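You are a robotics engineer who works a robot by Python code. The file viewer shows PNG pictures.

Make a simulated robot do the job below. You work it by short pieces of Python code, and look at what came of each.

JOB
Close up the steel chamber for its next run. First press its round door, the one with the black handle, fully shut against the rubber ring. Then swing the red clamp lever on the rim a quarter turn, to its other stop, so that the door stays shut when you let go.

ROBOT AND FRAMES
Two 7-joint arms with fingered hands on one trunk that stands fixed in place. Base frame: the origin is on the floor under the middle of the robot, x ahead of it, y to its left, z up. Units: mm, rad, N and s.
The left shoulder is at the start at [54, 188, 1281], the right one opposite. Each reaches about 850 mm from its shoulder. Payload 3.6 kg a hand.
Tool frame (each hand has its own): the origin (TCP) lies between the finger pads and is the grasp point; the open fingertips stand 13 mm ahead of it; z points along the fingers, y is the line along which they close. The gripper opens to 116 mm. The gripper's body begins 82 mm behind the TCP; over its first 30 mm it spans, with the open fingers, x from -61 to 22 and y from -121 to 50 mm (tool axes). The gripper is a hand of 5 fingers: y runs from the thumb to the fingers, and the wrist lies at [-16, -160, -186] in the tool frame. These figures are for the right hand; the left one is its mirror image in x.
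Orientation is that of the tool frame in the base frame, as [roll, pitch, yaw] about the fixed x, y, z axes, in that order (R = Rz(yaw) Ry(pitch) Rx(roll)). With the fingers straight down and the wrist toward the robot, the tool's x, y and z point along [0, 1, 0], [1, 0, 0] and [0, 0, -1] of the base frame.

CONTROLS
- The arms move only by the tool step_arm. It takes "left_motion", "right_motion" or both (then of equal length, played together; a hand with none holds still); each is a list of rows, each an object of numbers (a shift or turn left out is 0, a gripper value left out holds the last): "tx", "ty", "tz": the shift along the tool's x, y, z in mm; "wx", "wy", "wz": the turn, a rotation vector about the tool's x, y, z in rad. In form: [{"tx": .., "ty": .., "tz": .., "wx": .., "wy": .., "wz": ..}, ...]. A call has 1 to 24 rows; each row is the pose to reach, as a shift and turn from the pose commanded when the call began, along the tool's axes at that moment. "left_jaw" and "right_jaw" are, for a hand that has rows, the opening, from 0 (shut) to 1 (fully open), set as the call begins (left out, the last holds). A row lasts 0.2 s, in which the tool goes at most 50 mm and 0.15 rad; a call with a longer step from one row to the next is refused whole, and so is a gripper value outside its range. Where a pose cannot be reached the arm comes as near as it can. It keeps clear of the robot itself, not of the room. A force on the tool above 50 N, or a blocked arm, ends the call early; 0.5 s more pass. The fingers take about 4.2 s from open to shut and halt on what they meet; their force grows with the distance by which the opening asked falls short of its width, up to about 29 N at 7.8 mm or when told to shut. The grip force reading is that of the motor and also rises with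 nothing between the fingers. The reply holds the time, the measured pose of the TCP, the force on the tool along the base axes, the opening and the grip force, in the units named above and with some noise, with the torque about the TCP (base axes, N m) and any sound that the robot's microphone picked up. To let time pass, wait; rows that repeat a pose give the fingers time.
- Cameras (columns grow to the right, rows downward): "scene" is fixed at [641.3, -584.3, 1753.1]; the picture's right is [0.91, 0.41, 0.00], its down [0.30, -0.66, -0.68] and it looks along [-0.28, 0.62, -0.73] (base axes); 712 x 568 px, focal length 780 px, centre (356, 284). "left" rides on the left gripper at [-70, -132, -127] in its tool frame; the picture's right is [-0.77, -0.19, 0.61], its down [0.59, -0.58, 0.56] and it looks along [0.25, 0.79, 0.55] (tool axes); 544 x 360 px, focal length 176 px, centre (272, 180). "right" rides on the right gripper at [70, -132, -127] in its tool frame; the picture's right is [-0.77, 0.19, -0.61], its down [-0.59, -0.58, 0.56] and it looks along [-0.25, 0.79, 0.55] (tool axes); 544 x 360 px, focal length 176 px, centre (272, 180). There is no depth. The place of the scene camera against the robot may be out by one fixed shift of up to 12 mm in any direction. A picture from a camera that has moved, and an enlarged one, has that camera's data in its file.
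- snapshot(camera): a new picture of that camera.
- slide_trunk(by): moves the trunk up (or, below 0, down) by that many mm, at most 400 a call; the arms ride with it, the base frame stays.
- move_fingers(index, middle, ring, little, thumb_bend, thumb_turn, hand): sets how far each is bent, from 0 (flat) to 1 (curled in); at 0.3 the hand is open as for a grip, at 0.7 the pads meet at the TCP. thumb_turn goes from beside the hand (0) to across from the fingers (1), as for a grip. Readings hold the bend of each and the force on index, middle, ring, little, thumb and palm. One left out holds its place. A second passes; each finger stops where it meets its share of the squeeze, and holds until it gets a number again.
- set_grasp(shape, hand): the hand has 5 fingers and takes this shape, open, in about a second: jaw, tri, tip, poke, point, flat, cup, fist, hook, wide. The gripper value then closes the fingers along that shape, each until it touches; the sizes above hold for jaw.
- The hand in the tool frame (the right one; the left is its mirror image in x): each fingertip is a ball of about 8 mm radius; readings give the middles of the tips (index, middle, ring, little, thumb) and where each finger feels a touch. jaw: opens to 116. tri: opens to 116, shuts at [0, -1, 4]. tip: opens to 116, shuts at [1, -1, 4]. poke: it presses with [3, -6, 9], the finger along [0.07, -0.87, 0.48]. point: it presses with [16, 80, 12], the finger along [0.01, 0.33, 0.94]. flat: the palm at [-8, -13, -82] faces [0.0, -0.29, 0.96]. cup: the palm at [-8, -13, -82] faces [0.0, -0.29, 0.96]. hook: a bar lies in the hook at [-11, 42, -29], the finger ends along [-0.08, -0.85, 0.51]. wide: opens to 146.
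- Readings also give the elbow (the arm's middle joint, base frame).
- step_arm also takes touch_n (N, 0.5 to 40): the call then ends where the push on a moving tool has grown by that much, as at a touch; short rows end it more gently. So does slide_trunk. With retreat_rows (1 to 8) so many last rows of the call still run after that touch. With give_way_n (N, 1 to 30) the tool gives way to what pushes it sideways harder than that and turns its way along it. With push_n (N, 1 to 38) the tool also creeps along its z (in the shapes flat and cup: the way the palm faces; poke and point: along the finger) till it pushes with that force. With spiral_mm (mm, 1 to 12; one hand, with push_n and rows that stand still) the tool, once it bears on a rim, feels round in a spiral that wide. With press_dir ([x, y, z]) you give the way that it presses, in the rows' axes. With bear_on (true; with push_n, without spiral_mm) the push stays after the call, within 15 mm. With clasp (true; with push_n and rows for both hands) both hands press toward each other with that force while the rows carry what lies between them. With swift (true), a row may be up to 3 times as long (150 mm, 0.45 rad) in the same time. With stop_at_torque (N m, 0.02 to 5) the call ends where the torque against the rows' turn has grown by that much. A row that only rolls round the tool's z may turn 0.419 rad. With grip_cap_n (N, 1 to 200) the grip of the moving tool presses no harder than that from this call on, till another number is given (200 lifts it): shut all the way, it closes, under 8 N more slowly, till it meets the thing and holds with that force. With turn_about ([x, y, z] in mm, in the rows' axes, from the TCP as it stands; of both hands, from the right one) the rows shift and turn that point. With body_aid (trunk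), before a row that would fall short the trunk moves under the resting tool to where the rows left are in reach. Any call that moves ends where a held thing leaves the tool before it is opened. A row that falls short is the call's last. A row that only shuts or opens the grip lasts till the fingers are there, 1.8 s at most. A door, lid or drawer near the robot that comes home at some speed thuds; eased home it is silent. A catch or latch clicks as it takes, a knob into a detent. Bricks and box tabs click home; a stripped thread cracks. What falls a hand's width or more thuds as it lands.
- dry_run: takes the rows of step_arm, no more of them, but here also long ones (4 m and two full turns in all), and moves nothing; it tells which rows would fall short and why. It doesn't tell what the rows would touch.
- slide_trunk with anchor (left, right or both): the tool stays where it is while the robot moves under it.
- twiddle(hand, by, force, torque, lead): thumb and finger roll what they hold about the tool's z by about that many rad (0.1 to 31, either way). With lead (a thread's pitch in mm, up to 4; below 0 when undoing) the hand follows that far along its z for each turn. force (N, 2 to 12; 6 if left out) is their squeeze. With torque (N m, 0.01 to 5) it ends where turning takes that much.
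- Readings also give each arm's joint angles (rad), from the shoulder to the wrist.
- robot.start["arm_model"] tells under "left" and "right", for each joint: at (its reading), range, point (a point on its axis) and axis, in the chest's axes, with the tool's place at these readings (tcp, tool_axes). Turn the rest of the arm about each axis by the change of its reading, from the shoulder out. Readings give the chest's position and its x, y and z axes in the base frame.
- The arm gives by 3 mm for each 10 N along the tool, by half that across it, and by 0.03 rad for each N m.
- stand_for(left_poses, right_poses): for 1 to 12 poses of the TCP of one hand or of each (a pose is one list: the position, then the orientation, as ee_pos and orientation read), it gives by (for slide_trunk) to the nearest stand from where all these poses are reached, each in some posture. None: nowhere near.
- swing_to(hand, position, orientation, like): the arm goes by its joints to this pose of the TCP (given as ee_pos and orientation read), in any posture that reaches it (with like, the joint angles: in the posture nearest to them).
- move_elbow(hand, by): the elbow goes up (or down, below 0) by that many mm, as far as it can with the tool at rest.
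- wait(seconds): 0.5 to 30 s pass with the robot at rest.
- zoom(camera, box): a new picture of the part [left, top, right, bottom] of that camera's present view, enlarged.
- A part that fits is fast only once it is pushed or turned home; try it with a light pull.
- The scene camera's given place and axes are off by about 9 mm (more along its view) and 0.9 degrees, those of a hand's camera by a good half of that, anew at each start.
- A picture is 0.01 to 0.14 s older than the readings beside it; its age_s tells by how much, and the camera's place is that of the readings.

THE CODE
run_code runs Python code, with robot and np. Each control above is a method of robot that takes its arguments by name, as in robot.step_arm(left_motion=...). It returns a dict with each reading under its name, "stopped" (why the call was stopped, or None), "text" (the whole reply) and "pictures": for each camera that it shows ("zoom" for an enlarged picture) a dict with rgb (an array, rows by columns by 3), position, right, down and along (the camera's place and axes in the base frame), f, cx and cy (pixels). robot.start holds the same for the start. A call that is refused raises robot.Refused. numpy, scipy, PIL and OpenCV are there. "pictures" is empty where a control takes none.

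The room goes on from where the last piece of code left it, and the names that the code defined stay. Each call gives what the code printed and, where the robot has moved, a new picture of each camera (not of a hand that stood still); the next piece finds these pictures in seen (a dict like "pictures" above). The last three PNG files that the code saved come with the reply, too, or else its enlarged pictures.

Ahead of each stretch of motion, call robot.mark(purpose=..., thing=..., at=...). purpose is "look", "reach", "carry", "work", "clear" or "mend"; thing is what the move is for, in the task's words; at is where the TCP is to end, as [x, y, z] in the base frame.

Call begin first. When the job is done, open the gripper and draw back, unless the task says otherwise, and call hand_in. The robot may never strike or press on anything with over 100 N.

Request:
begin()

```text
The code runs in /workdir/runs/start0.
time_s: 0.0
left_ee_pos: [593.4, 85.3, 1288.1]
left_orientation: [3.142, -0.001, 1.572]
left_ft_force: [-0.5, 0.1, -0.3]
left_moment: [0.01, 0.0, -0.02]
left_opening: 115.9
left_gripper_force: 0.0
left_shape: jaw
left_bend: [0.3, 0.3, 0.3, 0.3, 0.3, 0.98]
left_finger forces: [0.0, 0.0, 0.0, 0.0, 0.0, 0.0]
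left_fingertips: [[-9.1, 65.8, 4.2], [10.0, 65.6, 5.2], [28.0, 66.6, 0.1], [44.2, 66.1, -20.0], [0.2, -66.3, 3.7]]
left_joint angles: [1.344, 0.532, -0.286, 1.73, 0.567, -2.002, 0.682]
left_elbow: [356.1, 263.3, 1242.3]
right_ee_pos: [431.5, -414.0, 1280.2]
right_orientation: [-3.14, 0.0, 1.571]
right_ft_force: [0.2, -0.2, -1.1]
right_moment: [-0.03, -0.02, 0.02]
right_opening: 115.9
right_gripper_force: 0.0
right_shape: jaw
right_bend: [0.3, 0.3, 0.3, 0.3, 0.3, 0.98]
right_finger forces: [0.1, 0.0, 0.1, 0.1, 0.1, 0.0]
right_fingertips: [[9.1, 66.1, 5.0], [-9.9, 66.1, 4.9], [-28.3, 66.0, 0.0], [-44.5, 65.6, -19.8], [-0.3, -67.1, 3.6]]
right_joint angles: [-0.112, 1.614, 0.81, 1.92, 1.557, -1.382, 0.361]
right_elbow: [46.7, -503.7, 1301.0]
trunk travel left (down, up): [-460.0, 302.0]
chest position: [14.9, 0.4, 1267.9]
chest axes: [[0.9989, 0.0004, -0.0461], [-0.0004, 1.0, 0.0003], [0.0461, -0.0003, 0.9989]]
at 0 s; pictures: scene, right, left
```

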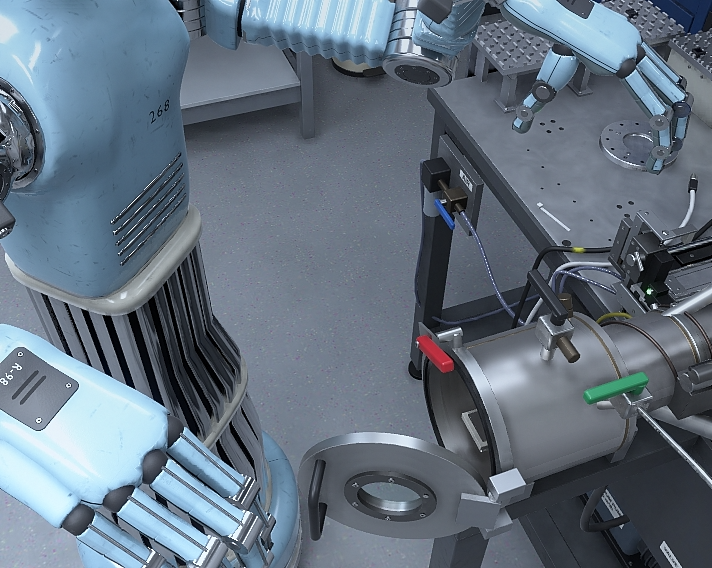

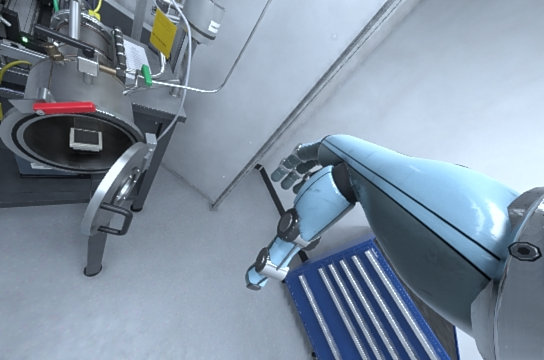

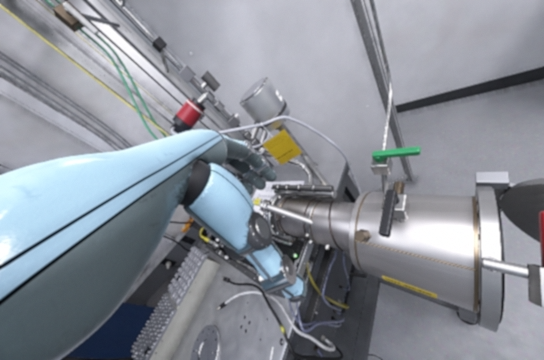

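```python
from PIL import Image
import json
print(robot.start.keys())
for k,p in robot.start['pictures'].items():
    print(k,{a:(np.round(b,4).tolist() if a!='rgb' else b.shape) for a,b in p.items()})
print(robot.start['arm_model'])
Z={}
def zm(name,cam,box):
    r=robot.zoom(camera=cam,box=box); p=r['pictures']['zoom']; Z[name]=p
    Image.fromarray(p['rgb']).save(name+'.png'); print(name,p['rgb'].shape,p['f'],p['cx'],p['cy']); return p
zm('s1','scene',[280,300,560,568])
zm('r1','right',[0,70,180,250])
zm('l1','left',[400,150,544,350])
```

```text
dict_keys(['stopped', 'text', 'time_s', 'left_ee_pos', 'left_orientation', 'left_ft_force', 'left_moment', 'left_opening', 'left_gripper_force', 'left_shape', 'left_bend', 'left_finger forces', 'left_fingertips', 'left_joint angles', 'left_elbow', 'right_ee_pos', 'right_orientation', 'right_ft_force', 'right_moment', 'right_opening', 'right_gripper_force', 'right_shape', 'right_bend', 'right_finger forces', 'right_fingertips', 'right_joint angles', 'right_elbow', 'trunk travel left (down, up)', 'chest position', 'chest axes', 'pictures', 'arm_model'])
scene {'position': [641.3, -584.3, 1753.1], 'right': [0.9125, 0.4091, 0.0], 'down': [0.2981, -0.6648, -0.6849], 'along': [-0.2802, 0.625, -0.7286], 'f': 780.3, 'cx': 356.0, 'cy': 284.0, 'age_s': 0.116, 'rgb': (568, 712, 3)}
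right {'position': [299.8, -346.4, 1407.6], 'right': [0.1873, -0.768, 0.6124], 'down': [-0.5762, -0.5908, -0.5646], 'along': [0.7955, -0.2472, -0.5532], 'f': 175.5, 'cx': 272.0, 'cy': 180.0, 'age_s': 0.101, 'rgb': (360, 544, 3)}
left {'position': [459.8, 15.7, 1414.3], 'right': [-0.1882, -0.7682, -0.6118], 'down': [-0.5773, 0.5905, -0.564], 'along': [0.7946, 0.247, -0.5546], 'f': 175.5, 'cx': 272.0, 'cy': 180.0, 'age_s': 0.086, 'rgb': (360, 544, 3)}
{'left': {'at': [1.34321, 0.53267, -0.28588, 1.73014, 0.56793, -2.00154, 0.68207], 'range': [[-1.15192, 2.96706], [-0.40143, 2.56563], [-2.56563, 2.56563], [0.03491, 2.51327], [-2.86234, 2.86234], [-2.00713, 2.00713], [-3.00197, 3.00197]], 'point': [[19.6, 124.9, 0.1], [39.2, 188.4, 14.9], [128.0, 215.1, 1.7], [343.2, 261.8, -5.9], [383.3, 214.8, 68.4], [407.9, 102.7, 227.1], [450.4, 102.7, 192.2]], 'axis': [[0.0001, -0.9554, -0.2953], [0.2253, -0.2876, 0.9309], [-0.948, -0.2851, 0.1414], [0.1521, -0.7961, -0.5858], [-0.1256, 0.5723, -0.8104], [-0.3992, -0.777, -0.4868], [-0.7728, -0.0005, 0.6346]], 'slides': [False, False, False, False, False, False, False], 'tcp': [576.4, 86.6, 48.3], 'tool_axes': [[-0.0011, 1.0, -0.0004], [0.999, 0.0011, 0.0455], [0.0455, -0.0004, -0.999]]}, 'right': {'at': [-0.11083, 1.61391, 0.80913, 1.91899, 1.55648, -1.383, 0.36059], 'range': [[-1.15192, 2.96706], [-0.40143, 2.56563], [-2.56563, 2.56563], [0.03491, 2.51327], [-2.86234, 2.86234], [-2.00713, 2.00713], [-3.00197, 3.00197]], 'point': [[19.6, -124.2, 0.1], [17.4, -192.2, 0.3], [14.8, -285.7, 4.5], [30.9, -503.6, 33.1], [104.7, -498.8, 95.4], [247.1, -430.7, 211.3], [289.6, -430.7, 176.4]], 'axis': [[-0.0001, -0.9553, 0.2958], [-0.9939, 0.0327, 0.1054], [-0.0281, -0.9986, 0.0449], [-0.6456, 0.0524, 0.7619], [0.727, 0.3479, 0.592], [0.2247, -0.9352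, 0.2736], [0.7732, 0.0002, -0.6341]], 'slides': [False, False, False, False, False, False, False], 'tcp': [415.6, -414.5, 32.5], 'tool_axes': [[-0.0011, 1.0, -0.0009], [0.9989, 0.0011, 0.0462], [0.0462, -0.0009, -0.9989]]}}
s1 (568, 712, 3) 1653.7 220.4 -33.9
r1 (360, 544, 3) 350.9 544.0 220.0
l1 (360, 544, 3) 315.8 54.4 54.0
at 0 s; pictures: s1.png, r1.png, l1.png
```

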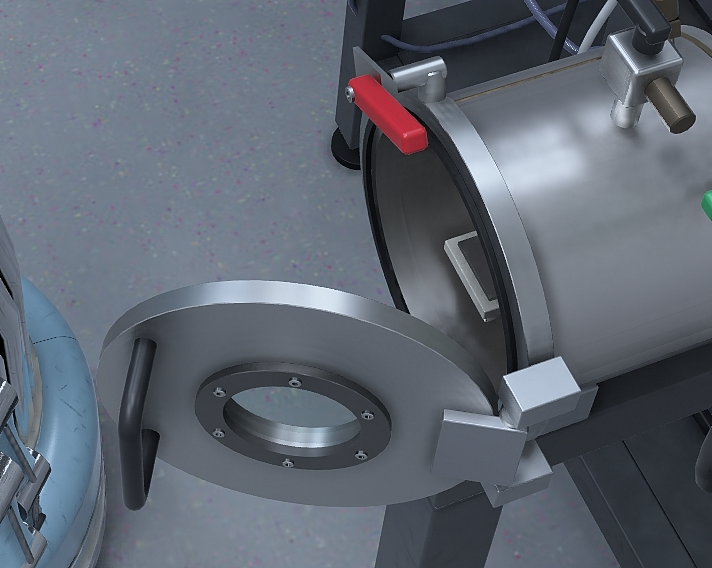

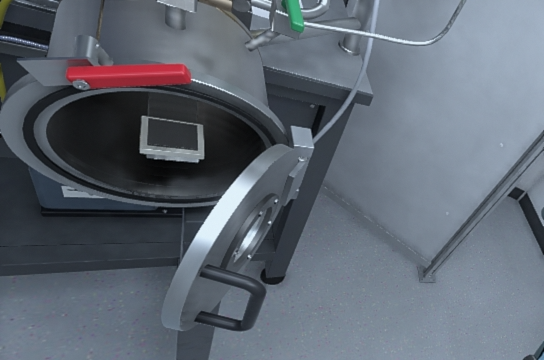

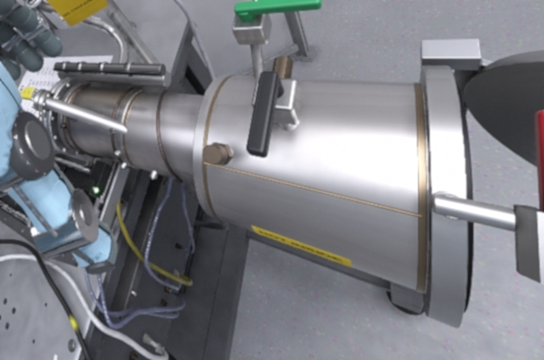

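```python
zm('s2','scene',[395,305,495,385])
zm('r2','right',[0,80,110,150])
zm('l2','left',[460,200,544,330])
```

```text
s2 (568, 712, 3) 5540.0 -275.9 -149.1
r2 (360, 544, 3) 867.8 1345.2 501.5
l2 (360, 544, 3) 485.9 -209.2 -55.4
at 0 s; pictures: s2.png, r2.png, l2.png
```

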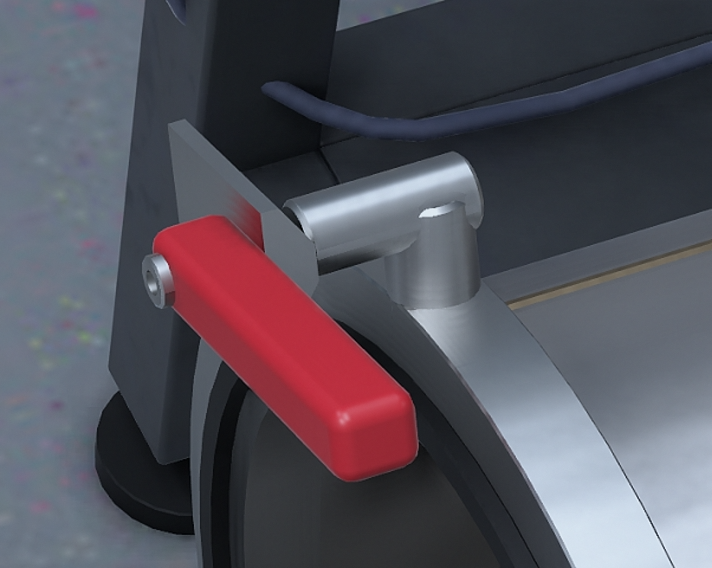

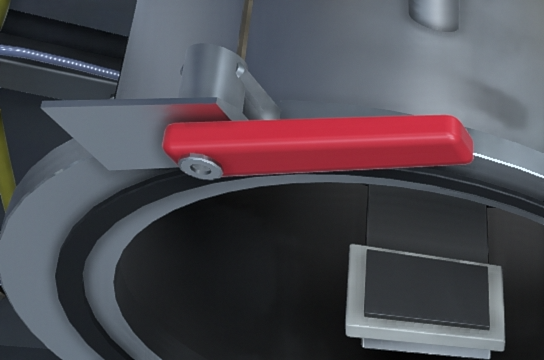

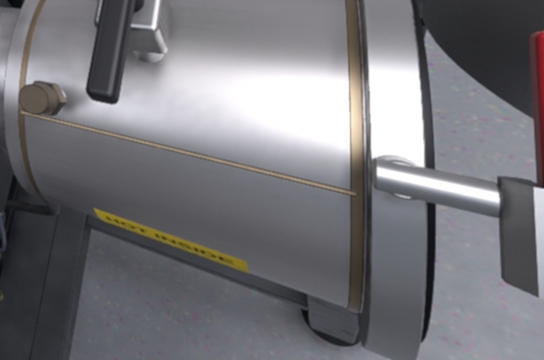

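```python
zm('s3','scene',[440,450,560,550])
zm('s4','scene',[280,425,440,553])
zm('r3','right',[60,120,180,250])
```

```text
s3 (568, 712, 3) 4432.0 -461.9 -942.9
s4 (568, 712, 3) 3462.5 338.2 -625.7
r3 (360, 544, 3) 485.9 692.9 166.2
at 0 s; pictures: s3.png, s4.png, r3.png
```

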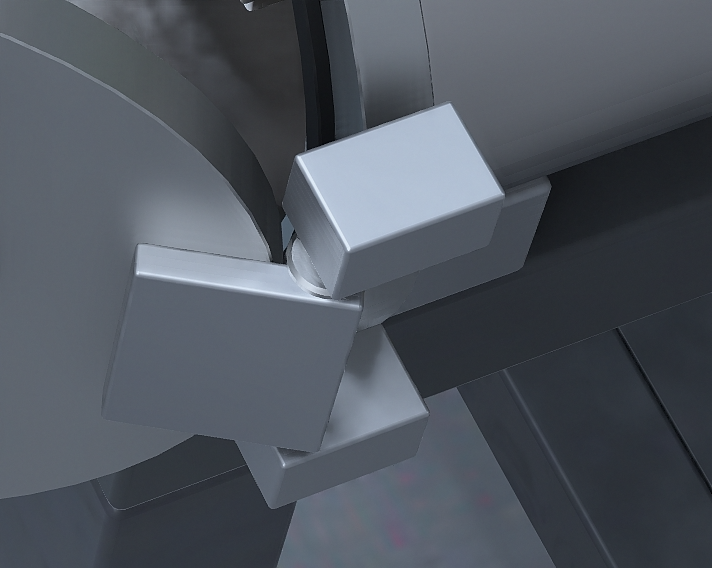

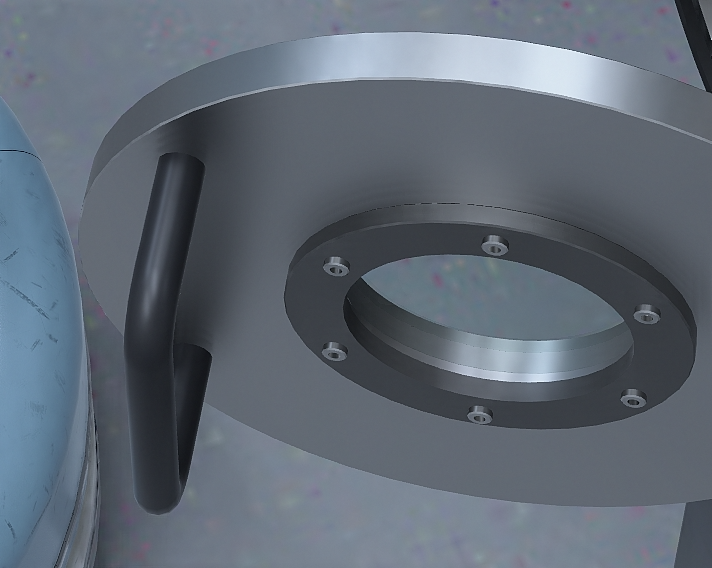

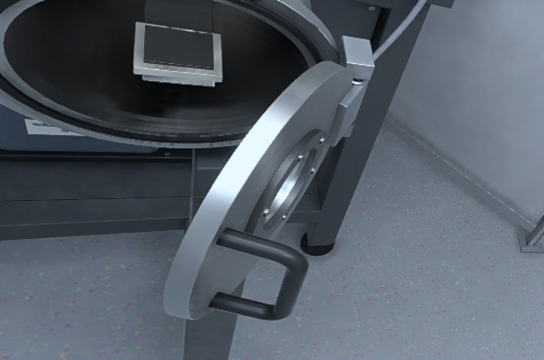

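```python
def ray(p,u,v):
    d=np.array(p['along'])+np.array(p['right'])*(u-p['cx'])/p['f']+np.array(p['down'])*(v-p['cy'])/p['f']
    return np.array(p['position'],float),d/np.linalg.norm(d)
def proj(p,X):
    d=np.asarray(X,float)-np.array(p['position']); z=d@np.array(p['along'])
    return np.stack([p['cx']+p['f']*(d@np.array(p['right']))/z,p['cy']+p['f']*(d@np.array(p['down']))/z],-1)
def tri(*obs):
    A=np.zeros((3,3));b=np.zeros(3);rs=[]
    for n,u,v in obs:
        o,d=ray(Z[n],u,v);M=np.eye(3)-np.outer(d,d);A+=M;b+=M@o;rs.append((o,M))
    X=np.linalg.solve(A,b)
    return X,[round(float(np.linalg.norm(M@(X-o))),1) for o,M in rs]
F={
'screw':[('s2',153,281),('r2',200,168)],
'tip_top_front':[('s2',340,420),('r2',456,135)],
'tip_top_back':[('s2',408,395),('r2',453,117),('l2',536,33)],
'tongue tip':[('s2',170,123),('r2',42,105)],
'h_fi':[('s3',297,155),('r3',347,64),('l1',479,59)],
'h_fo':[('s3',349,251),('r3',374,66),('l1',480,40)],
'h_bo':[('s3',504,196),('r3',369,39),('l1',422,40)],
'h_bi':[('s3',451,102),('r3',343,36),('l1',422,59)],
'hand_tb':[('s4',182,162),('r3',221,238)],
'hand_bb':[('s4',190,355),('r3',213,300)],
'hand_tc':[('s4',150,345),('r3',299,263)],
'hand_bc':[('s4',158,493),('r3',280,313)],
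'leaf_t':[('s3',136,274),('r3',349,110)],
'leaf_h':[('s3',360,308),('r3',366,86)],
}
for k,o in F.items():
    X,e=tri(*o);print(k,X.round(1),e)
```

```text
screw [ 491.4  -98.2 1123.3] [1.1, 1.1]
tip_top_front [ 529.9 -131.6 1151.8] [0.4, 0.4]
tip_top_back [ 533.3 -122.8 1149. ] [3.4, 4.0, 6.6]
tongue tip [ 482.7  -68.5 1122.4] [1.3, 1.3]
h_fi [ 600.2 -180.6 1067.6] [3.0, 4.4, 6.8]
h_fo [ 613.  -194.3 1068.8] [3.7, 4.8, 7.9]
h_bo [ 634.7 -173.5 1069.2] [3.0, 4.7, 7.1]
h_bi [ 621.6 -159.8 1068. ] [2.9, 4.9, 7.4]
hand_tb [ 445.2 -232.8 1069.3] [0.5, 0.5]
hand_bb [ 445.5 -234.2  983.6] [0.4, 0.4]
hand_tc [ 456.7 -270.7 1062. ] [1.0, 1.0]
hand_bc [ 455.2 -270.6  988.5] [0.7, 0.7]
leaf_t [ 583.5 -203.8 1050. ] [1.0, 1.0]
leaf_h [ 620.4 -191.1 1043.1] [1.8, 1.8]
at 0 s; pictures: none, as the robot has not moved
```

```python
zm('s5','scene',[405,315,545,515])
zm('r4','right',[0,90,165,195])
zm('l3','left',[460,160,544,240])
```

```text
s5 (568, 712, 3) 2216.0 18.0 -88.0
r4 (360, 544, 3) 578.5 896.8 303.6
l3 (360, 544, 3) 789.6 -680.0 90.0
at 0 s; pictures: s5.png, r4.png, l3.png
```

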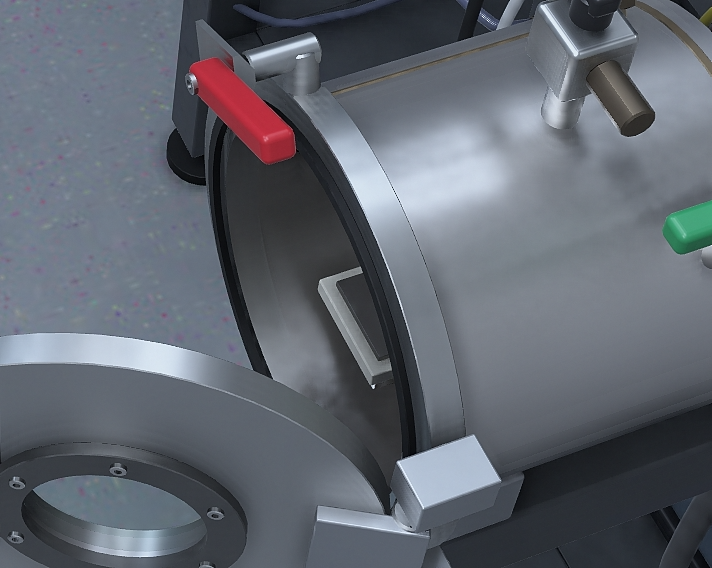

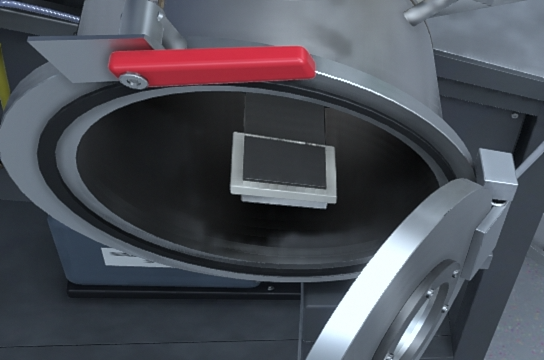

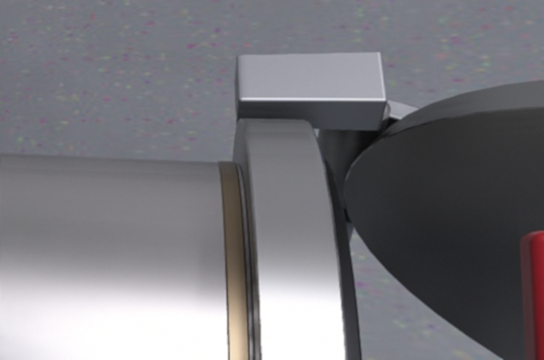

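```python
from scipy.optimize import least_squares
from scipy.spatial.transform import Rotation as Rot
import cv2
up=np.array([0,0,1.])
P0=dict(cx=545,cy=-95,cz=1026,psi=0.77,R=100,t=16,hu=112,ha=-12,th=1.06,d0=4,d1=16,Rd=100,
        hb_u0=104,hb_u1=122,hb_a0=-20,hb_a1=12,hb_z=42,
        pu=-38,pz=100,pa=-42,pb=12,hdu=-75,hdz=40,hda=-55)
names=list(P0)
def frames(P):
    C=np.array([P['cx'],P['cy'],P['cz']]);a=np.array([np.cos(P['psi']),np.sin(P['psi']),0]);u=np.array([a[1],-a[0],0]);return C,u,a
def W(P,u_,a_,z_):
    C,u,a=frames(P);return C+np.multiply.outer(u_,u)+np.multiply.outer(a_,a)+np.multiply.outer(z_,up)
def D(P,u_,a_,z_,th=None):
    th=P['th'] if th is None else th
    H=W(P,P['hu'],P['ha'],0);X=W(P,u_,a_,z_)
    return Rot.from_rotvec(up*th).apply(X-H)+H
ang=np.linspace(0,2*np.pi,721)
def curves(P):
    c,s=np.cos(ang),np.sin(ang);o=np.ones_like(c)
    return dict(ff=W(P,P['R']*c,0*o,P['R']*s),fb=W(P,P['R']*c,P['t']*o,P['R']*s),
      do=D(P,P['Rd']*c,-P['d1']*o,P['Rd']*s),di=D(P,P['Rd']*c,-P['d0']*o,P['Rd']*s))
def pts(P):
    return dict(h_fi=W(P,P['hb_u0'],P['hb_a0'],P['hb_z']),h_fo=W(P,P['hb_u1'],P['hb_a0'],P['hb_z']),
      h_bo=W(P,P['hb_u1'],P['hb_a1'],P['hb_z']),h_bi=W(P,P['hb_u0'],P['hb_a1'],P['hb_z']),
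      screw=W(P,P['pu'],P['pa'],P['pz']),pback=W(P,P['pu'],P['pb'],P['pz']),
      hand_tb=D(P,P['hdu'],-P['d1'],P['hdz']),hand_bb=D(P,P['hdu'],-P['d1'],-P['hdz']),
      hand_tc=D(P,P['hdu'],P['hda'],P['hdz']),hand_bc=D(P,P['hdu'],P['hda'],-P['hdz']),
      pin=W(P,P['hu'],P['ha'],22.))
CO=[('ff','s2',[(400,308),(455,385),(500,455),(540,530),(557,566),(190,420),(192,520)]),
('fb','s2',[(482,280),(505,303),(560,372),(620,465),(672,566)]),
('ff','s3',[(346,5),(358,60),(366,120)]),('fb','s3',[(420,5),(429,55),(434,100)]),
('ff','r4',[(0,135),(20,185),(60,221),(130,255),(200,274),(270,283),(330,281)]),
('ff','l3',[(325,165),(337,230),(342,300),(346,355)]),('fb','l3',[(250,165),(257,230),(260,300),(261,355)]),
('ff','l2',[(421,60),(425,150),(426,250),(424,330)]),
('do','s4',[(78,225),(130,143),(200,106),(300,85),(400,79),(500,88),(600,108),(710,141),(215,410),(300,452),(400,483),(500,501),(600,507),(700,502),(100,300)]),
('di','s4',[(130,100),(200,61),(300,37),(400,32),(500,40),(600,60),(700,90)]),
('do','r3',[(190,300),(200,262),(222,215),(250,168),(285,122),(320,85)]),
('di','r3',[(164,298),(175,260),(200,205),(232,155),(270,108),(305,73)]),
('di','l3',[(345,195),(375,265),(440,325),(420,130)]),
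]
PO={k:F[k] for k in ['screw','h_fi','h_fo','h_bo','h_bi','hand_tb','hand_bb','hand_tc','hand_bc']}
PO['h_fi']=[('s3',297,155),('r4',487,180),('l3',385,98)]
PO['h_fo']=[('s3',349,251),('r4',518,184),('l3',381,53)]
PO['h_bo']=[('s3',504,196),('r4',512,153),('l3',239,55)]
PO['h_bi']=[('s3',451,102),('r4',480,149),('l3',239,100)]
PO['pback']=[('s2',462,190),('l2',378,175)]
PO['hand_tb']=[('s4',182,165),('r3',221,238)]
PO['pin']=[('s3',318,268),('r4',497,203)]
camk={'s':0,'r':1,'l':2}
def cam(n,e):
    p=dict(Z[n]);k=camk[n[0]];d=e[6*k:6*k+6];R=Rot.from_rotvec(d[3:])
    p['position']=np.array(p['position'])+d[:3]
    for q in('right','down','along'):p[q]=R.apply(p[q])
    return p
def pd(uv,pt):
    A=uv[:-1];B=uv[1:];T=B-A;s=np.clip(((pt-A)*T).sum(1)/(T*T).sum(1),0,1);d=pt-(A+T*s[:,None]);n=np.linalg.norm(d,axis=1);i=n.argmin()
    return n[i]*np.sign(T[i,0]*d[i,1]-T[i,1]*d[i,0])
sig=np.array([8,8,8,.011,.011,.011]+[3,3,3,.006,.006,.006]*2)
def res(x):
    P=dict(zip(names,x));e=x[len(names):];cv=curves(P);pp=pts(P);r=[]
    for k,n,L in CO:
        p=cam(n,e);uv=proj(p,cv[k]);s=max(1.5,p['f']/1500)
        r+=[pd(uv,np.array(q,float))/s for q in L]
    for k,L in PO.items():
        for n,u,v in L:
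            p=cam(n,e);s=max(1.5,p['f']/1500)*(3 if k[:4] in('hand','pbac','pin') else 1)
            r+=list((proj(p,pp[k])-[u,v])/s)
    r+=list(e/sig);r.append((P['d0']-3)/1.5)
    return np.array(r)
sol=least_squares(res,np.r_[[P0[k] for k in names],np.zeros(18)],x_scale='jac',loss='soft_l1')
P=dict(zip(names,sol.x));E=sol.x[len(names):]
print({k:round(v,3 if k in('psi','th') else 1) for k,v in P.items()});print(E.reshape(3,6).round(3));print(np.abs(sol.fun).max(),np.sqrt((sol.fun**2).mean()))
def over(n,fn,e=None,extra=[]):
    p=cam(n,E if e is None else e);im=np.ascontiguousarray(Z[n]['rgb']).copy()
    for k,c in list(curves(P).items())+[('x',c) for c in extra]:
        cv2.polylines(im,[(proj(p,c)*8).astype(np.int32)],False,(255,255,0),1,cv2.LINE_AA,3)
    for k,X in pts(P).items():
        cv2.circle(im,tuple(int(round(v)) for v in proj(p,X)),3,(0,255,0),1)
    Image.fromarray(im).save(fn)
over('s1','o1.png');over('r1','o2.png');over('l1','o3.png')
```

```text
{'cx': np.float64(547.8), 'cy': np.float64(-105.8), 'cz': np.float64(1022.9), 'psi': np.float64(0.782), 'R': np.float64(96.9), 't': np.float64(13.6), 'hu': np.float64(100.2), 'ha': np.float64(-13.7), 'th': np.float64(1.047), 'd0': np.float64(2.6), 'd1': np.float64(13.9), 'Rd': np.float64(95.7), 'hb_u0': np.float64(90.9), 'hb_u1': np.float64(109.4), 'hb_a0': np.float64(-16.2), 'hb_a1': np.float64(13.3), 'hb_z': np.float64(50.1), 'pu': np.float64(-48.2), 'pz': np.float64(98.6), 'pa': np.float64(-34.5), 'pb': np.float64(13.1), 'hdu': np.float64(-70.3), 'hdz': np.float64(40.2), 'hda': np.float64(-53.1)}
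[[-4.293e+00  9.392e+00 -8.755e+00 -3.000e-03 -2.000e-03  1.000e-03]
 [-3.279e+00 -1.238e+00  2.780e+00  3.000e-03  5.000e-03  0.000e+00]
 [ 6.808e+00  2.900e-01 -1.321e+00 -1.300e-02 -4.000e-03  2.000e-03]]
2.6302198343201093 0.8146041490981331
at 0 s; pictures: o1.png, o2.png, o3.png
```

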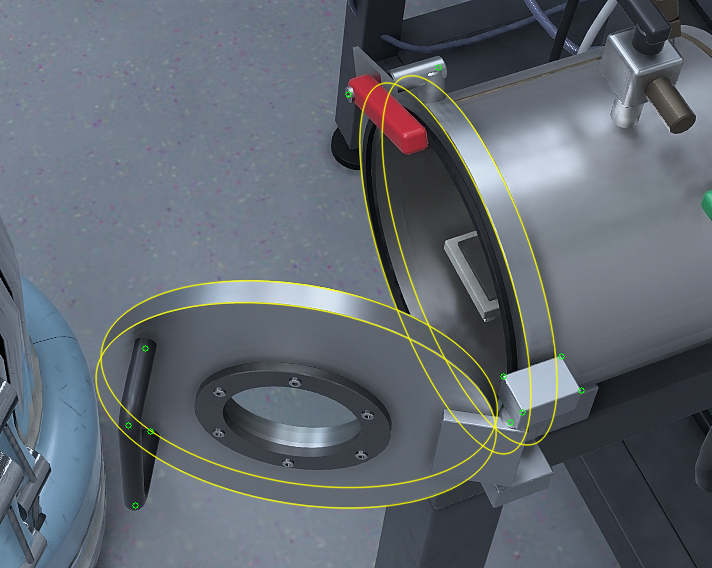

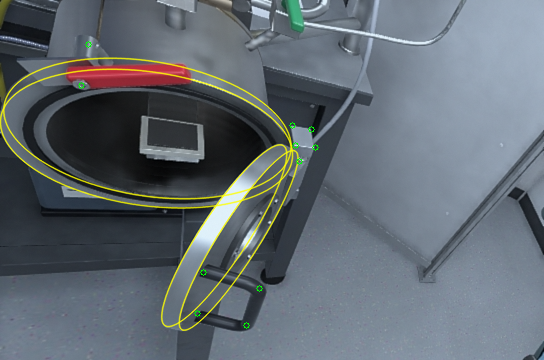

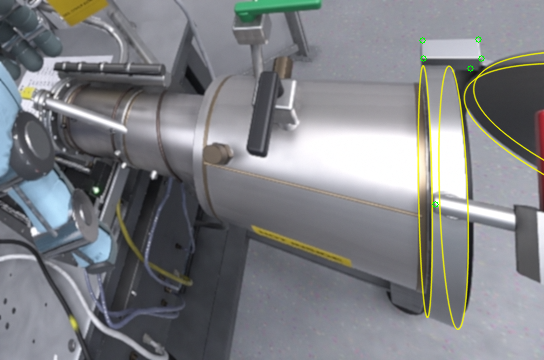

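```python
def L(X):
    C,u,a=frames(P);d=np.asarray(X)-C;return np.stack([d@u,d@a,d@up],-1)
def onplane(n,uv,a_):
    C,u,a=frames(P);o,d=ray(cam(n,E),*uv);s=((C+a_*a-o)@a)/(d@a);return L(o+s*d)
def tri2(*obs):
    A=np.zeros((3,3));b=np.zeros(3);rs=[]
    for n,u,v in obs:
        o,d=ray(cam(n,E),u,v);M=np.eye(3)-np.outer(d,d);A+=M;b+=M@o;rs.append((o,M))
    X=np.linalg.solve(A,b)
    return L(X).round(1),[round(float(np.linalg.norm(M@(X-o))),1) for o,M in rs]
print('tip top front',tri2(('s2',338,420),('r2',459,135)))
print('tip top back',tri2(('s2',410,395),('r2',455,116),('l3',523,235)))
print('tip bot front',tri2(('s2',340,480),('r2',473,163)))
print('root top front',tri2(('s2',154,235),('r2',163,146)))
print('root top back',tri2(('s2',222,214),('r2',168,123)))
print('tongue tip top front',tri2(('s2',169,124),('r2',42,106)))
print('tongue root top front',tri2(('s2',263,213),('r2',216,105)))
for uv in [(108,170),(42,106),(216,105)]: print(onplane('r2',uv,-21).round(1))
print('black handle near end',tri2(('s1',655,28),('l1',269,74)))
print('brass tip',tri2(('s1',683,122),('l1',285,59)))
print('green tip',tri2(('s5',668,232),('l1',320,4)))
print('window ring',tri2(('s4',495,247),('r3',305,153)))
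zm('s6','scene',[490,0,712,180])
zm('s7','scene',[0,320,310,568])
zm('s8','scene',[500,250,680,420])
```

```text
tip top front (array([  3.9, -32.1, 129.1]), [0.3, 0.3])
tip top back (array([  2.9, -21.2, 127.8]), [0.1, 0.1, 0.1])
tip bot front (array([  7.2, -32.6, 119.7]), [0.1, 0.1])
root top front (array([-54.3, -31.7, 101.4]), [0.5, 0.5])
root top back (array([-54.4, -21. , 101. ]), [0.3, 0.3])
tongue tip top front (array([-75.5, -19.8,  97.3]), [0.3, 0.3])
tongue root top front (array([-45.5, -19.3, 110.2]), [0.0, 0.0])
[-67.  -21.   79.2]
[-75.4 -21.   98.6]
[-45.3 -21.  111.6]
black handle near end (array([  4.1,  92.4, 152.7]), [1.0, 1.0])
brass tip (array([ 38.1,  92. , 123.8]), [0.0, 0.0])
green tip (array([ 86.6,  71.3, 134.4]), [0.3, 0.3])
window ring (array([  57.8, -103.4,   44.7]), [0.6, 0.6])
s6 (568, 712, 3) 2462.2 -411.4 896.2
s7 (568, 712, 3) 1787.1 815.4 -82.5
s8 (568, 712, 3) 2607.1 -425.8 113.6
at 0 s; pictures: s6.png, s7.png, s8.png
```

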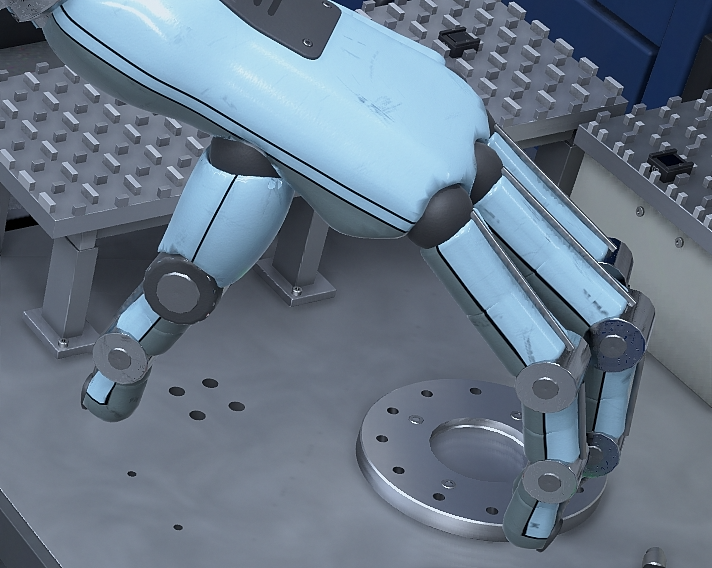

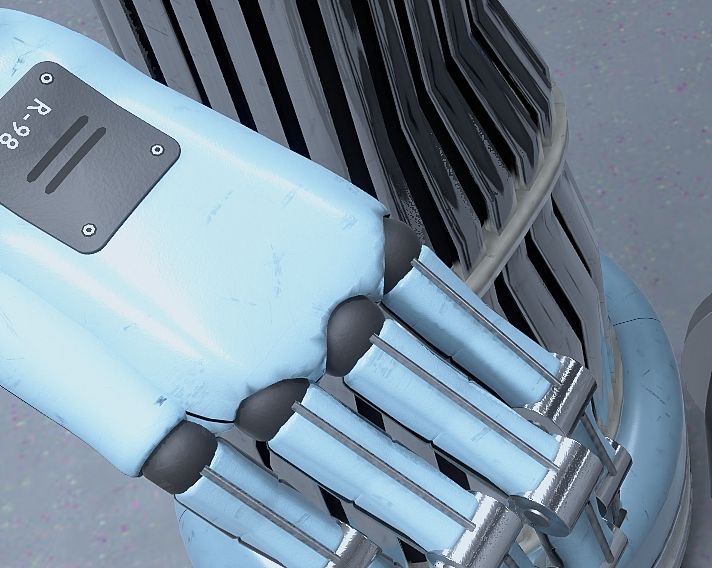

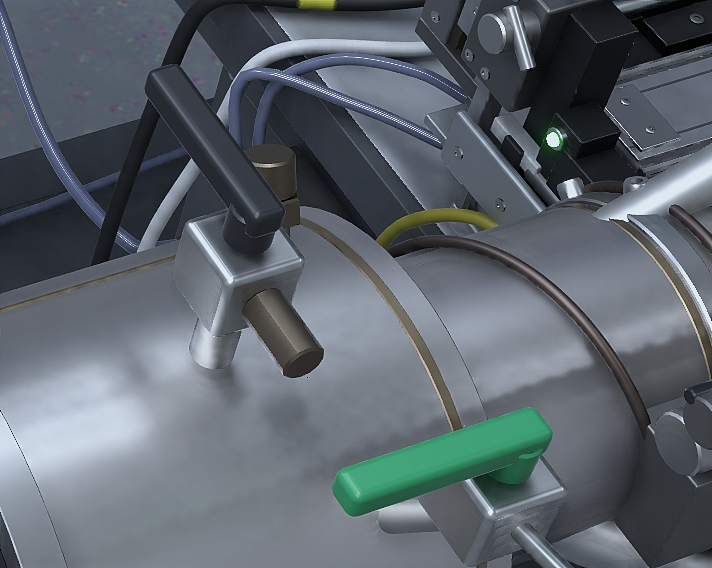

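```python
S=robot.start
def pose(r,h): return np.array(r[h+'_ee_pos'],float),Rot.from_euler('xyz',r[h+'_orientation']).as_matrix()
pL,RL=pose(S,'left');pR,RR=pose(S,'right')
for e in (E,E*0):
    print(proj(cam('s6',e),pL+np.array(S['left_fingertips'])@RL.T).round(0).tolist())
for nm,uv,x in [('mcp',(442,217),-10),('pip',(546,387),-19),('dip',(549,481),-18),('tip',(528,526),-9),('tcmc',(245,160),0),('tmcp',(179,292),-11),('tip_',(119,358),-9),('ttip',(110,398),0)]:
    o,d=ray(cam('s6',E),*uv);o=RL.T@(o-pL);d=RL.T@d;print(nm,(o+d*(x-o[0])/d[0]).round(1))
AM=S['arm_model']
def fk(h,q,cp=None,cA=None):
    m=AM[h];cp=np.array(S['chest position']) if cp is None else cp;cA=np.array(S['chest axes']).T if cA is None else cA
    R=np.eye(3);t=np.zeros(3);J=[]
    for i in range(7):
        p=np.array(m['point'][i]);ax=np.array(m['axis'][i]);J.append(cp+cA@(R@p+t))
        Ri=Rot.from_rotvec(ax*(q[i]-m['at'][i])).as_matrix();t=R@(p-Ri@p)+t;R=R@Ri
    return cp+cA@(R@np.array(m['tcp'])+t),cA@R@np.array(m['tool_axes']).T,np.array(J)
for h in('left','right'):
    p,R,J=fk(h,S[h+'_joint angles']);print(p.round(1),R.round(3).tolist(),J.round(0).tolist())
def ik(h,p,R,q0,cp=None,cA=None,w=0.02):
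    rg=np.array(AM[h]['range']);q0=np.clip(q0,rg[:,0]+1e-3,rg[:,1]-1e-3)
    def f(q):
        a,B,_=fk(h,q,cp,cA);return np.r_[(a-p)/100,Rot.from_matrix(B@R.T).as_rotvec()*2,(q-q0)*w]
    s=least_squares(f,q0,bounds=(rg[:,0],rg[:,1]));return s.x,np.linalg.norm(s.fun[:6])
C,U,A=frames(P)
def RLpinch(phi,tilt=0):
    z=np.cos(np.radians(phi))*U+np.sin(np.radians(phi))*up;y=A;R=np.c_[np.cross(y,z),y,z]
    return R@Rot.from_euler('x',tilt,degrees=True).as_matrix()
def lev(deg,Lr=48,a_=-26.5): return W(P,P['pu']+Lr*np.cos(np.radians(deg)),a_,P['pz']+Lr*np.sin(np.radians(deg)))
q=np.array(S['left_joint angles'])
for dg,phi in [(26,275),(26,290),(56,300),(86,315),(116,330),(116,350)]:
    q,e=ik('left',lev(dg),RLpinch(phi),q);J=fk('left',q)[2];print(dg,phi,q.round(2),round(e,3),J[3].round(0),J[5].round(0))
```

```text
[[550.0, 518.0], [558.0, 484.0], [576.0, 439.0], [602.0, 355.0], [128.0, 392.0]]
[[530.0, 527.0], [539.0, 494.0], [556.0, 449.0], [581.0, 367.0], [116.0, 404.0]]
mcp [-10.   11.8 -84.4]
pip [-19.   52.5 -45.3]
dip [-18.   61.8 -14.5]
tip [-9.  60.7  9. ]
tcmc [  0.  -46.  -82.8]
tmcp [-11.  -55.2 -42.8]
tip_ [ -9.  -69.5 -14.1]
ttip [  0.  -71.5   7.3]
[ 592.8   87.  1289.9] [[-0.002, 1.0, -0.0], [1.0, 0.002, 0.0], [0.0, -0.0, -1.0]] [[34.0, 125.0, 1267.0], [55.0, 189.0, 1281.0], [143.0, 215.0, 1264.0], [357.0, 262.0, 1246.0], [401.0, 215.0, 1319.0], [433.0, 103.0, 1476.0], [474.0, 103.0, 1439.0]]
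[ 431.7 -413.5 1281.1] [[-0.002, 1.0, 0.001], [1.0, 0.002, -0.0], [-0.0, 0.001, -1.0]] [[35.0, -124.0, 1267.0], [32.0, -192.0, 1267.0], [30.0, -285.0, 1272.0], [47.0, -503.0, 1299.0], [124.0, -498.0, 1358.0], [272.0, -430.0, 1467.0], [312.0, -430.0, 1431.0]]
26 275 [ 1.84  0.1  -1.32  1.26  1.03 -2.01  2.19] 0.001 [ 345.   75. 1334.] [ 389. -211. 1327.]
26 290 [ 1.76  0.2  -1.31  1.53  0.9  -1.99  2.46] 0.0 [ 358.  111. 1322.] [ 356. -178. 1312.]
56 300 [ 1.75  0.3  -1.3   1.75  0.84 -2.01  2.65] 0.0 [ 363.  140. 1327.] [ 325. -146. 1315.]
86 315 [ 1.75  0.4  -1.39  2.02  0.74 -2.01  2.97] 0.0 [ 365.  170. 1332.] [ 283. -104. 1290.]
116 330 [ 1.52  0.5  -1.37  2.24  0.35 -2.01  3.  ] 0.217 [ 366.  223. 1271.] [ 262.  -46. 1250.]
116 350 [ 0.99  0.3  -1.22  2.21 -0.53 -2.01  2.7 ] 0.001 [ 310.  211. 1099.] [ 235.  -56. 1181.]
at 0 s; pictures: none, as the robot has not moved
```

```python
cp0=np.array(S['chest position']);cA0=np.array(S['chest axes']).T
def ikb(h,p,R,q0,dz,wb=0.03):
    rg=np.array(AM[h]['range']);q0=np.clip(q0,rg[:,0]+1e-3,rg[:,1]-1e-3);cp=cp0+[0,0,dz];mid=rg.mean(1);hw=(rg[:,1]-rg[:,0])/2
    def f(q):
        a,B,_=fk(h,q,cp,cA0);return np.r_[(a-p)/100,Rot.from_matrix(B@R.T).as_rotvec()*2,((q-mid)/hw)**3*wb]
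    s=least_squares(f,q0,bounds=(rg[:,0],rg[:,1]));J=fk(h,s.x,cp,cA0)[2];return s.x,np.linalg.norm(s.fun[:6]),J
for dz in (0,100,200,280):
    q=np.array(S['left_joint angles']);print('dz',dz)
    for dg,phi in [(26,275),(26,290),(70,290),(116,290),(116,315)]:
        q,e,J=ikb('left',lev(dg),RLpinch(phi),q,dz);print(' ',dg,phi,q.round(2),round(e,3),J[3].round(0),J[5].round(0))
# right fist: face normal n (tool), contact point
nF=np.array([0,0.96,0.29]);nF/=np.linalg.norm(nF);cF=np.array([-10,18,-50.])
def RRfist(az,roll,pitch=0):
    # palm down, face normal horizontal along az, then roll (deg) toward handshake
    R0=np.array([[0,1,0],[1,0,0],[0,0,-1.]]).T
    R0=Rot.from_euler('y',-np.arctan2(nF[2],nF[1])).as_matrix()@R0
    return Rot.from_euler('xyz',[roll,pitch,az],degrees=True).as_matrix()@R0
for dz in (0,100,200):
  for roll in (0,40):
    q=np.array(S['right_joint angles']);print('R dz',dz,'roll',roll)
    for th,az in [(1.15,105),(0.5,80),(0,55)]:
        R=RRfist(az,roll);b=D(P,P['hdu'],P['hda'],0,th);p=b-R@(cF+6*nF)
        q,e,J=ikb('right',p,R,q,dz);print(' ',th,az,b.round(0),q.round(2),round(e,3),J[3].round(0),J[5].round(0),R[:,0].round(2))
```

```text
dz 0
  26 275 [ 2.21  0.1  -1.82  1.26  1.58 -1.61  2.3 ] 0.0 [ 304.   48. 1425.] [ 389. -211. 1327.]
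  26 290 [ 2.16  0.22 -1.75  1.53  1.37 -1.57  2.66] 0.0 [ 318.   84. 1430.] [ 356. -178. 1312.]
  70 290 [ 2.25  0.3  -1.76  1.66  1.43 -1.57  2.69] 0.0 [ 307.  101. 1460.] [ 337. -159. 1336.]
  116 290 [ 2.28  0.38 -1.77  1.84  1.45 -1.57  2.79] 0.001 [ 302.  120. 1475.] [ 311. -132. 1334.]
  116 315 [ 1.75  0.45 -1.4   2.12  0.77 -2.01  3.  ] 0.065 [ 365.  187. 1338.] [ 271.  -82. 1289.]
dz 100
  26 275 [ 1.98  0.01 -1.82  1.24  1.39 -1.6   2.42] 0.0 [ 327.   43. 1452.] [ 389. -211. 1327.]
  26 290 [ 1.87  0.13 -1.72  1.5   1.1  -1.65  2.74] 0.001 [ 348.   83. 1437.] [ 356. -178. 1312.]
  70 290 [ 1.98  0.21 -1.76  1.66  1.2  -1.64  2.82] 0.001 [ 343.   95. 1475.] [ 337. -159. 1336.]
  116 290 [ 2.    0.27 -1.77  1.83  1.21 -1.66  2.93] 0.001 [ 344.  111. 1487.] [ 311. -132. 1334.]
  116 315 [ 1.49  0.37 -1.52  2.07  0.46 -2.01  3.  ] 0.072 [ 366.  187. 1344.] [ 271.  -81. 1288.]
dz 200
  26 275 [ 1.65 -0.08 -1.75  1.09  1.06 -1.66  2.42] 0.0 [ 332.   46. 1449.] [ 389. -211. 1327.]
  26 290 [ 1.4   0.04 -1.53  1.36  0.57 -1.8   2.57] 0.001 [ 341.  101. 1390.] [ 356. -178. 1312.]
  70 290 [ 1.57  0.12 -1.66  1.54  0.8  -1.79  2.75] 0.001 [ 356.  109. 1444.] [ 337. -159. 1336.]
  116 290 [ 1.58  0.19 -1.7   1.72  0.82 -1.83  2.86] 0.001 [ 361.  128. 1451.] [ 311. -132. 1334.]
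  116 315 [ 0.29 -0.09 -0.87  1.87 -0.85 -1.55  1.91] 0.0 [ 123.  138. 1171.] [ 266.  -87. 1285.]
dz 280
  26 275 [ 1.29 -0.19 -1.54  0.84  0.57 -1.67  2.26] 0.001 [ 300.   45. 1430.] [ 389. -211. 1327.]
  26 290 [ 0.83 -0.15 -1.07  1.14 -0.27 -1.7   2.12] 0.001 [ 248.   90. 1333.] [ 356. -178. 1312.]
  70 290 [ 0.65 -0.16 -0.91  1.36 -0.52 -1.76  1.9 ] 0.001 [ 212.  100. 1301.] [ 337. -159. 1336.]
  116 290 [ 0.45 -0.17 -0.85  1.54 -0.7  -1.74  1.75] 0.001 [ 164.  109. 1272.] [ 311. -132. 1334.]
  116 315 [ 0.23 -0.04 -0.91  1.67 -0.88 -1.39  2.12] 0.0 [ 108.  153. 1244.] [ 266.  -87. 1285.]
R dz 0 roll 0
  1.15 105 [ 463. -284. 1023.] [ 0.86  0.94 -0.7   0.65  2.26 -1.91 -1.98] 0.001 [ 258. -399. 1169.] [ 525. -490. 1102.] [-0.97 -0.26  0.  ]
  0.5 80 [ 434. -176. 1023.] [ 0.22  0.88 -0.1   1.67  1.96 -1.3  -1.26] 0.0 [ 117. -427. 1076.] [ 403. -389. 1102.] [-0.98  0.17  0.  ]
  0 55 [ 461.  -93. 1023.] [ 0.15  0.87 -0.3   2.08  1.35 -0.72 -0.52] 0.0 [  96. -422. 1063.] [ 342. -274. 1102.] [-0.82  0.57  0.  ]
R dz 0 roll 40
  1.15 105 [ 463. -284. 1023.] [ 1.17  0.92 -1.69  0.49  2.86 -2.01 -1.64] 0.231 [ 298. -371. 1208.] [ 548. -470. 1100.] [-0.74 -0.2   0.64]
  0.5 80 [ 434. -176. 1023.] [ 0.4   0.91 -0.29  1.41  2.19 -1.53 -0.8 ] 0.0 [ 163. -422. 1094.] [ 451. -398. 1079.] [-0.75  0.13  0.64]
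  0 55 [ 461.  -93. 1023.] [ 0.18  0.68 -0.14  1.85  1.73 -1.06 -0.3 ] 0.0 [ 109. -382. 1028.] [ 382. -302. 1079.] [-0.63  0.44  0.64]
R dz 100 roll 0
  1.15 105 [ 463. -284. 1023.] [ 0.9   0.72 -0.66  0.2   2.02 -1.91 -2.31] 0.139 [ 288. -343. 1239.] [ 509. -483. 1114.] [-0.97 -0.26  0.  ]
  0.5 80 [ 434. -176. 1023.] [ 0.21  0.74 -0.17  1.43  1.89 -1.3  -1.52] 0.0 [ 116. -395. 1142.] [ 403. -389. 1102.] [-0.98  0.17  0.  ]
  0 55 [ 461.  -93. 1023.] [ 0.06  0.65 -0.3   1.83  1.42 -0.72 -0.92] 0.0 [  70. -373. 1114.] [ 342. -274. 1102.] [-0.82  0.57  0.  ]
R dz 100 roll 40
  1.15 105 [ 463. -284. 1023.] [ 0.99  0.72 -1.27  0.2   2.43 -2.01 -1.77] 0.435 [ 298. -332. 1245.] [ 527. -462. 1124.] [-0.74 -0.2   0.64]
  0.5 80 [ 434. -176. 1023.] [ 0.42  0.77 -0.4   1.11  2.12 -1.55 -1.07] 0.0 [ 175. -390. 1165.] [ 451. -398. 1079.] [-0.75  0.13  0.64]
  0 55 [ 461.  -93. 1023.] [ 0.14  0.54 -0.17  1.59  1.73 -1.09 -0.62] 0.0 [  97. -345. 1100.] [ 382. -302. 1079.] [-0.63  0.44  0.64]
R dz 200 roll 0
  1.15 105 [ 463. -284. 1023.] [ 0.8   0.66 -0.85  0.19  2.17 -1.68 -2.44] 0.452 [ 271. -332. 1303.] [ 476. -464. 1146.] [-0.97 -0.26  0.  ]
  0.5 80 [ 434. -176. 1023.] [ 0.28  0.57 -0.18  1.03  1.82 -1.35 -1.83] 0.0 [ 140. -351. 1217.] [ 403. -389. 1102.] [-0.98  0.17  0.  ]
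  0 55 [ 461.  -93. 1023.] [ 0.05  0.43 -0.23  1.48  1.55 -0.77 -1.37] 0.0 [  66. -314. 1180.] [ 342. -274. 1102.] [-0.82  0.57  0.  ]
R dz 200 roll 40
  1.15 105 [ 463. -284. 1023.] [ 0.87  0.65 -1.12  0.19  2.25 -1.8  -1.86] 0.748 [ 282. -324. 1311.] [ 497. -447. 1161.] [-0.74 -0.2   0.64]
  0.5 80 [ 434. -176. 1023.] [ 0.61  0.52 -0.36  0.41  1.9  -1.69 -1.49] 0.002 [ 234. -316. 1253.] [ 451. -398. 1080.] [-0.75  0.13  0.64]
  0 55 [ 461.  -93. 1023.] [ 0.19  0.39 -0.15  1.19  1.75 -1.15 -0.98] 0.0 [ 112. -303. 1184.] [ 382. -302. 1079.] [-0.63  0.44  0.64]
at 0 s; pictures: none, as the robot has not moved
```

```python
def rows_to(p0,R0,poses):
    out=[]
    for p,R in poses:
        t=R0.T@(np.asarray(p)-p0);w=Rot.from_matrix(R0.T@R).as_rotvec()
        out.append(dict(tx=float(t[0]),ty=float(t[1]),tz=float(t[2]),wx=float(w[0]),wy=float(w[1]),wz=float(w[2])))
    return out
def fistpose(th,az,roll=40,z=-3):
    R=RRfist(az,roll);b=D(P,P['hdu'],P['hda'],z,th);return b-R@(cF+6*nF),R
pre,Rpre=fistpose(P['th']+0.2,75)
robot.mark(purpose='reach',thing='round door, at its black handle',at=pre.round(0).tolist())
r=robot.set_grasp(shape='fist',hand='right')
r=robot.set_grasp(shape='tip',hand='left');print(r['text'])
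zm('s6b','scene',[490,0,712,180])
zm('s7b','scene',[0,320,310,568])
```

```text
time_s: 2.5
left_ee_pos: [593.6, 85.0, 1287.8]
left_orientation: [-3.14, -0.001, 1.572]
left_ft_force: [-1.2, 1.3, 0.7]
left_moment: [0.01, 0.0, 0.03]
left_opening: 106.7
left_gripper_force: 0.1
left_shape: tip
left_bend: [0.3, 0.91, 0.93, 0.92, 0.36, 0.98]
left_finger forces: [0.1, 0.0, 0.1, 0.1, 0.0, 0.0]
left_fingertips: [[-0.4, 66.2, 3.3], [8.1, -19.9, -39.1], [27.3, -24.5, -48.2], [37.8, -28.6, -50.8], [0.2, -66.3, 3.7]]
left_joint angles: [1.344, 0.532, -0.286, 1.73, 0.567, -2.002, 0.682]
left_elbow: [358.0, 261.3, 1245.8]
right_ee_pos: [430.9, -415.7, 1280.0]
right_orientation: [-3.14, 0.0, 1.571]
right_ft_force: [-0.2, -0.6, 0.5]
right_moment: [0.01, -0.03, -0.02]
right_opening: 0.0
right_gripper_force: 0.0
right_shape: fist
right_bend: [0.96, 1.0, 1.0, 1.0, 1.0, 0.78]
right_finger forces: [0.0, 0.0, 0.0, 0.0, 0.1, 0.0]
right_fingertips: [[3.2, -26.0, -47.1], [-9.8, -26.9, -54.4], [-25.2, -32.2, -60.0], [-38.3, -32.4, -65.7], [24.2, 17.3, -30.9]]
right_joint angles: [-0.11, 1.613, 0.808, 1.918, 1.557, -1.382, 0.358]
right_elbow: [43.6, -502.3, 1301.8]
trunk travel left (down, up): [-460.0, 302.0]
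chest position: [14.8, 0.4, 1268.0]
chest axes: [[0.9989, 0.0, -0.0461], [0.0, 1.0, 0.0003], [0.0461, -0.0003, 0.9989]]
s6b (568, 712, 3) 2462.2 -411.4 896.2
s7b (568, 712, 3) 1787.1 815.4 -82.5
at 3 s; pictures: scene, right, s6b.png, s7b.png
```

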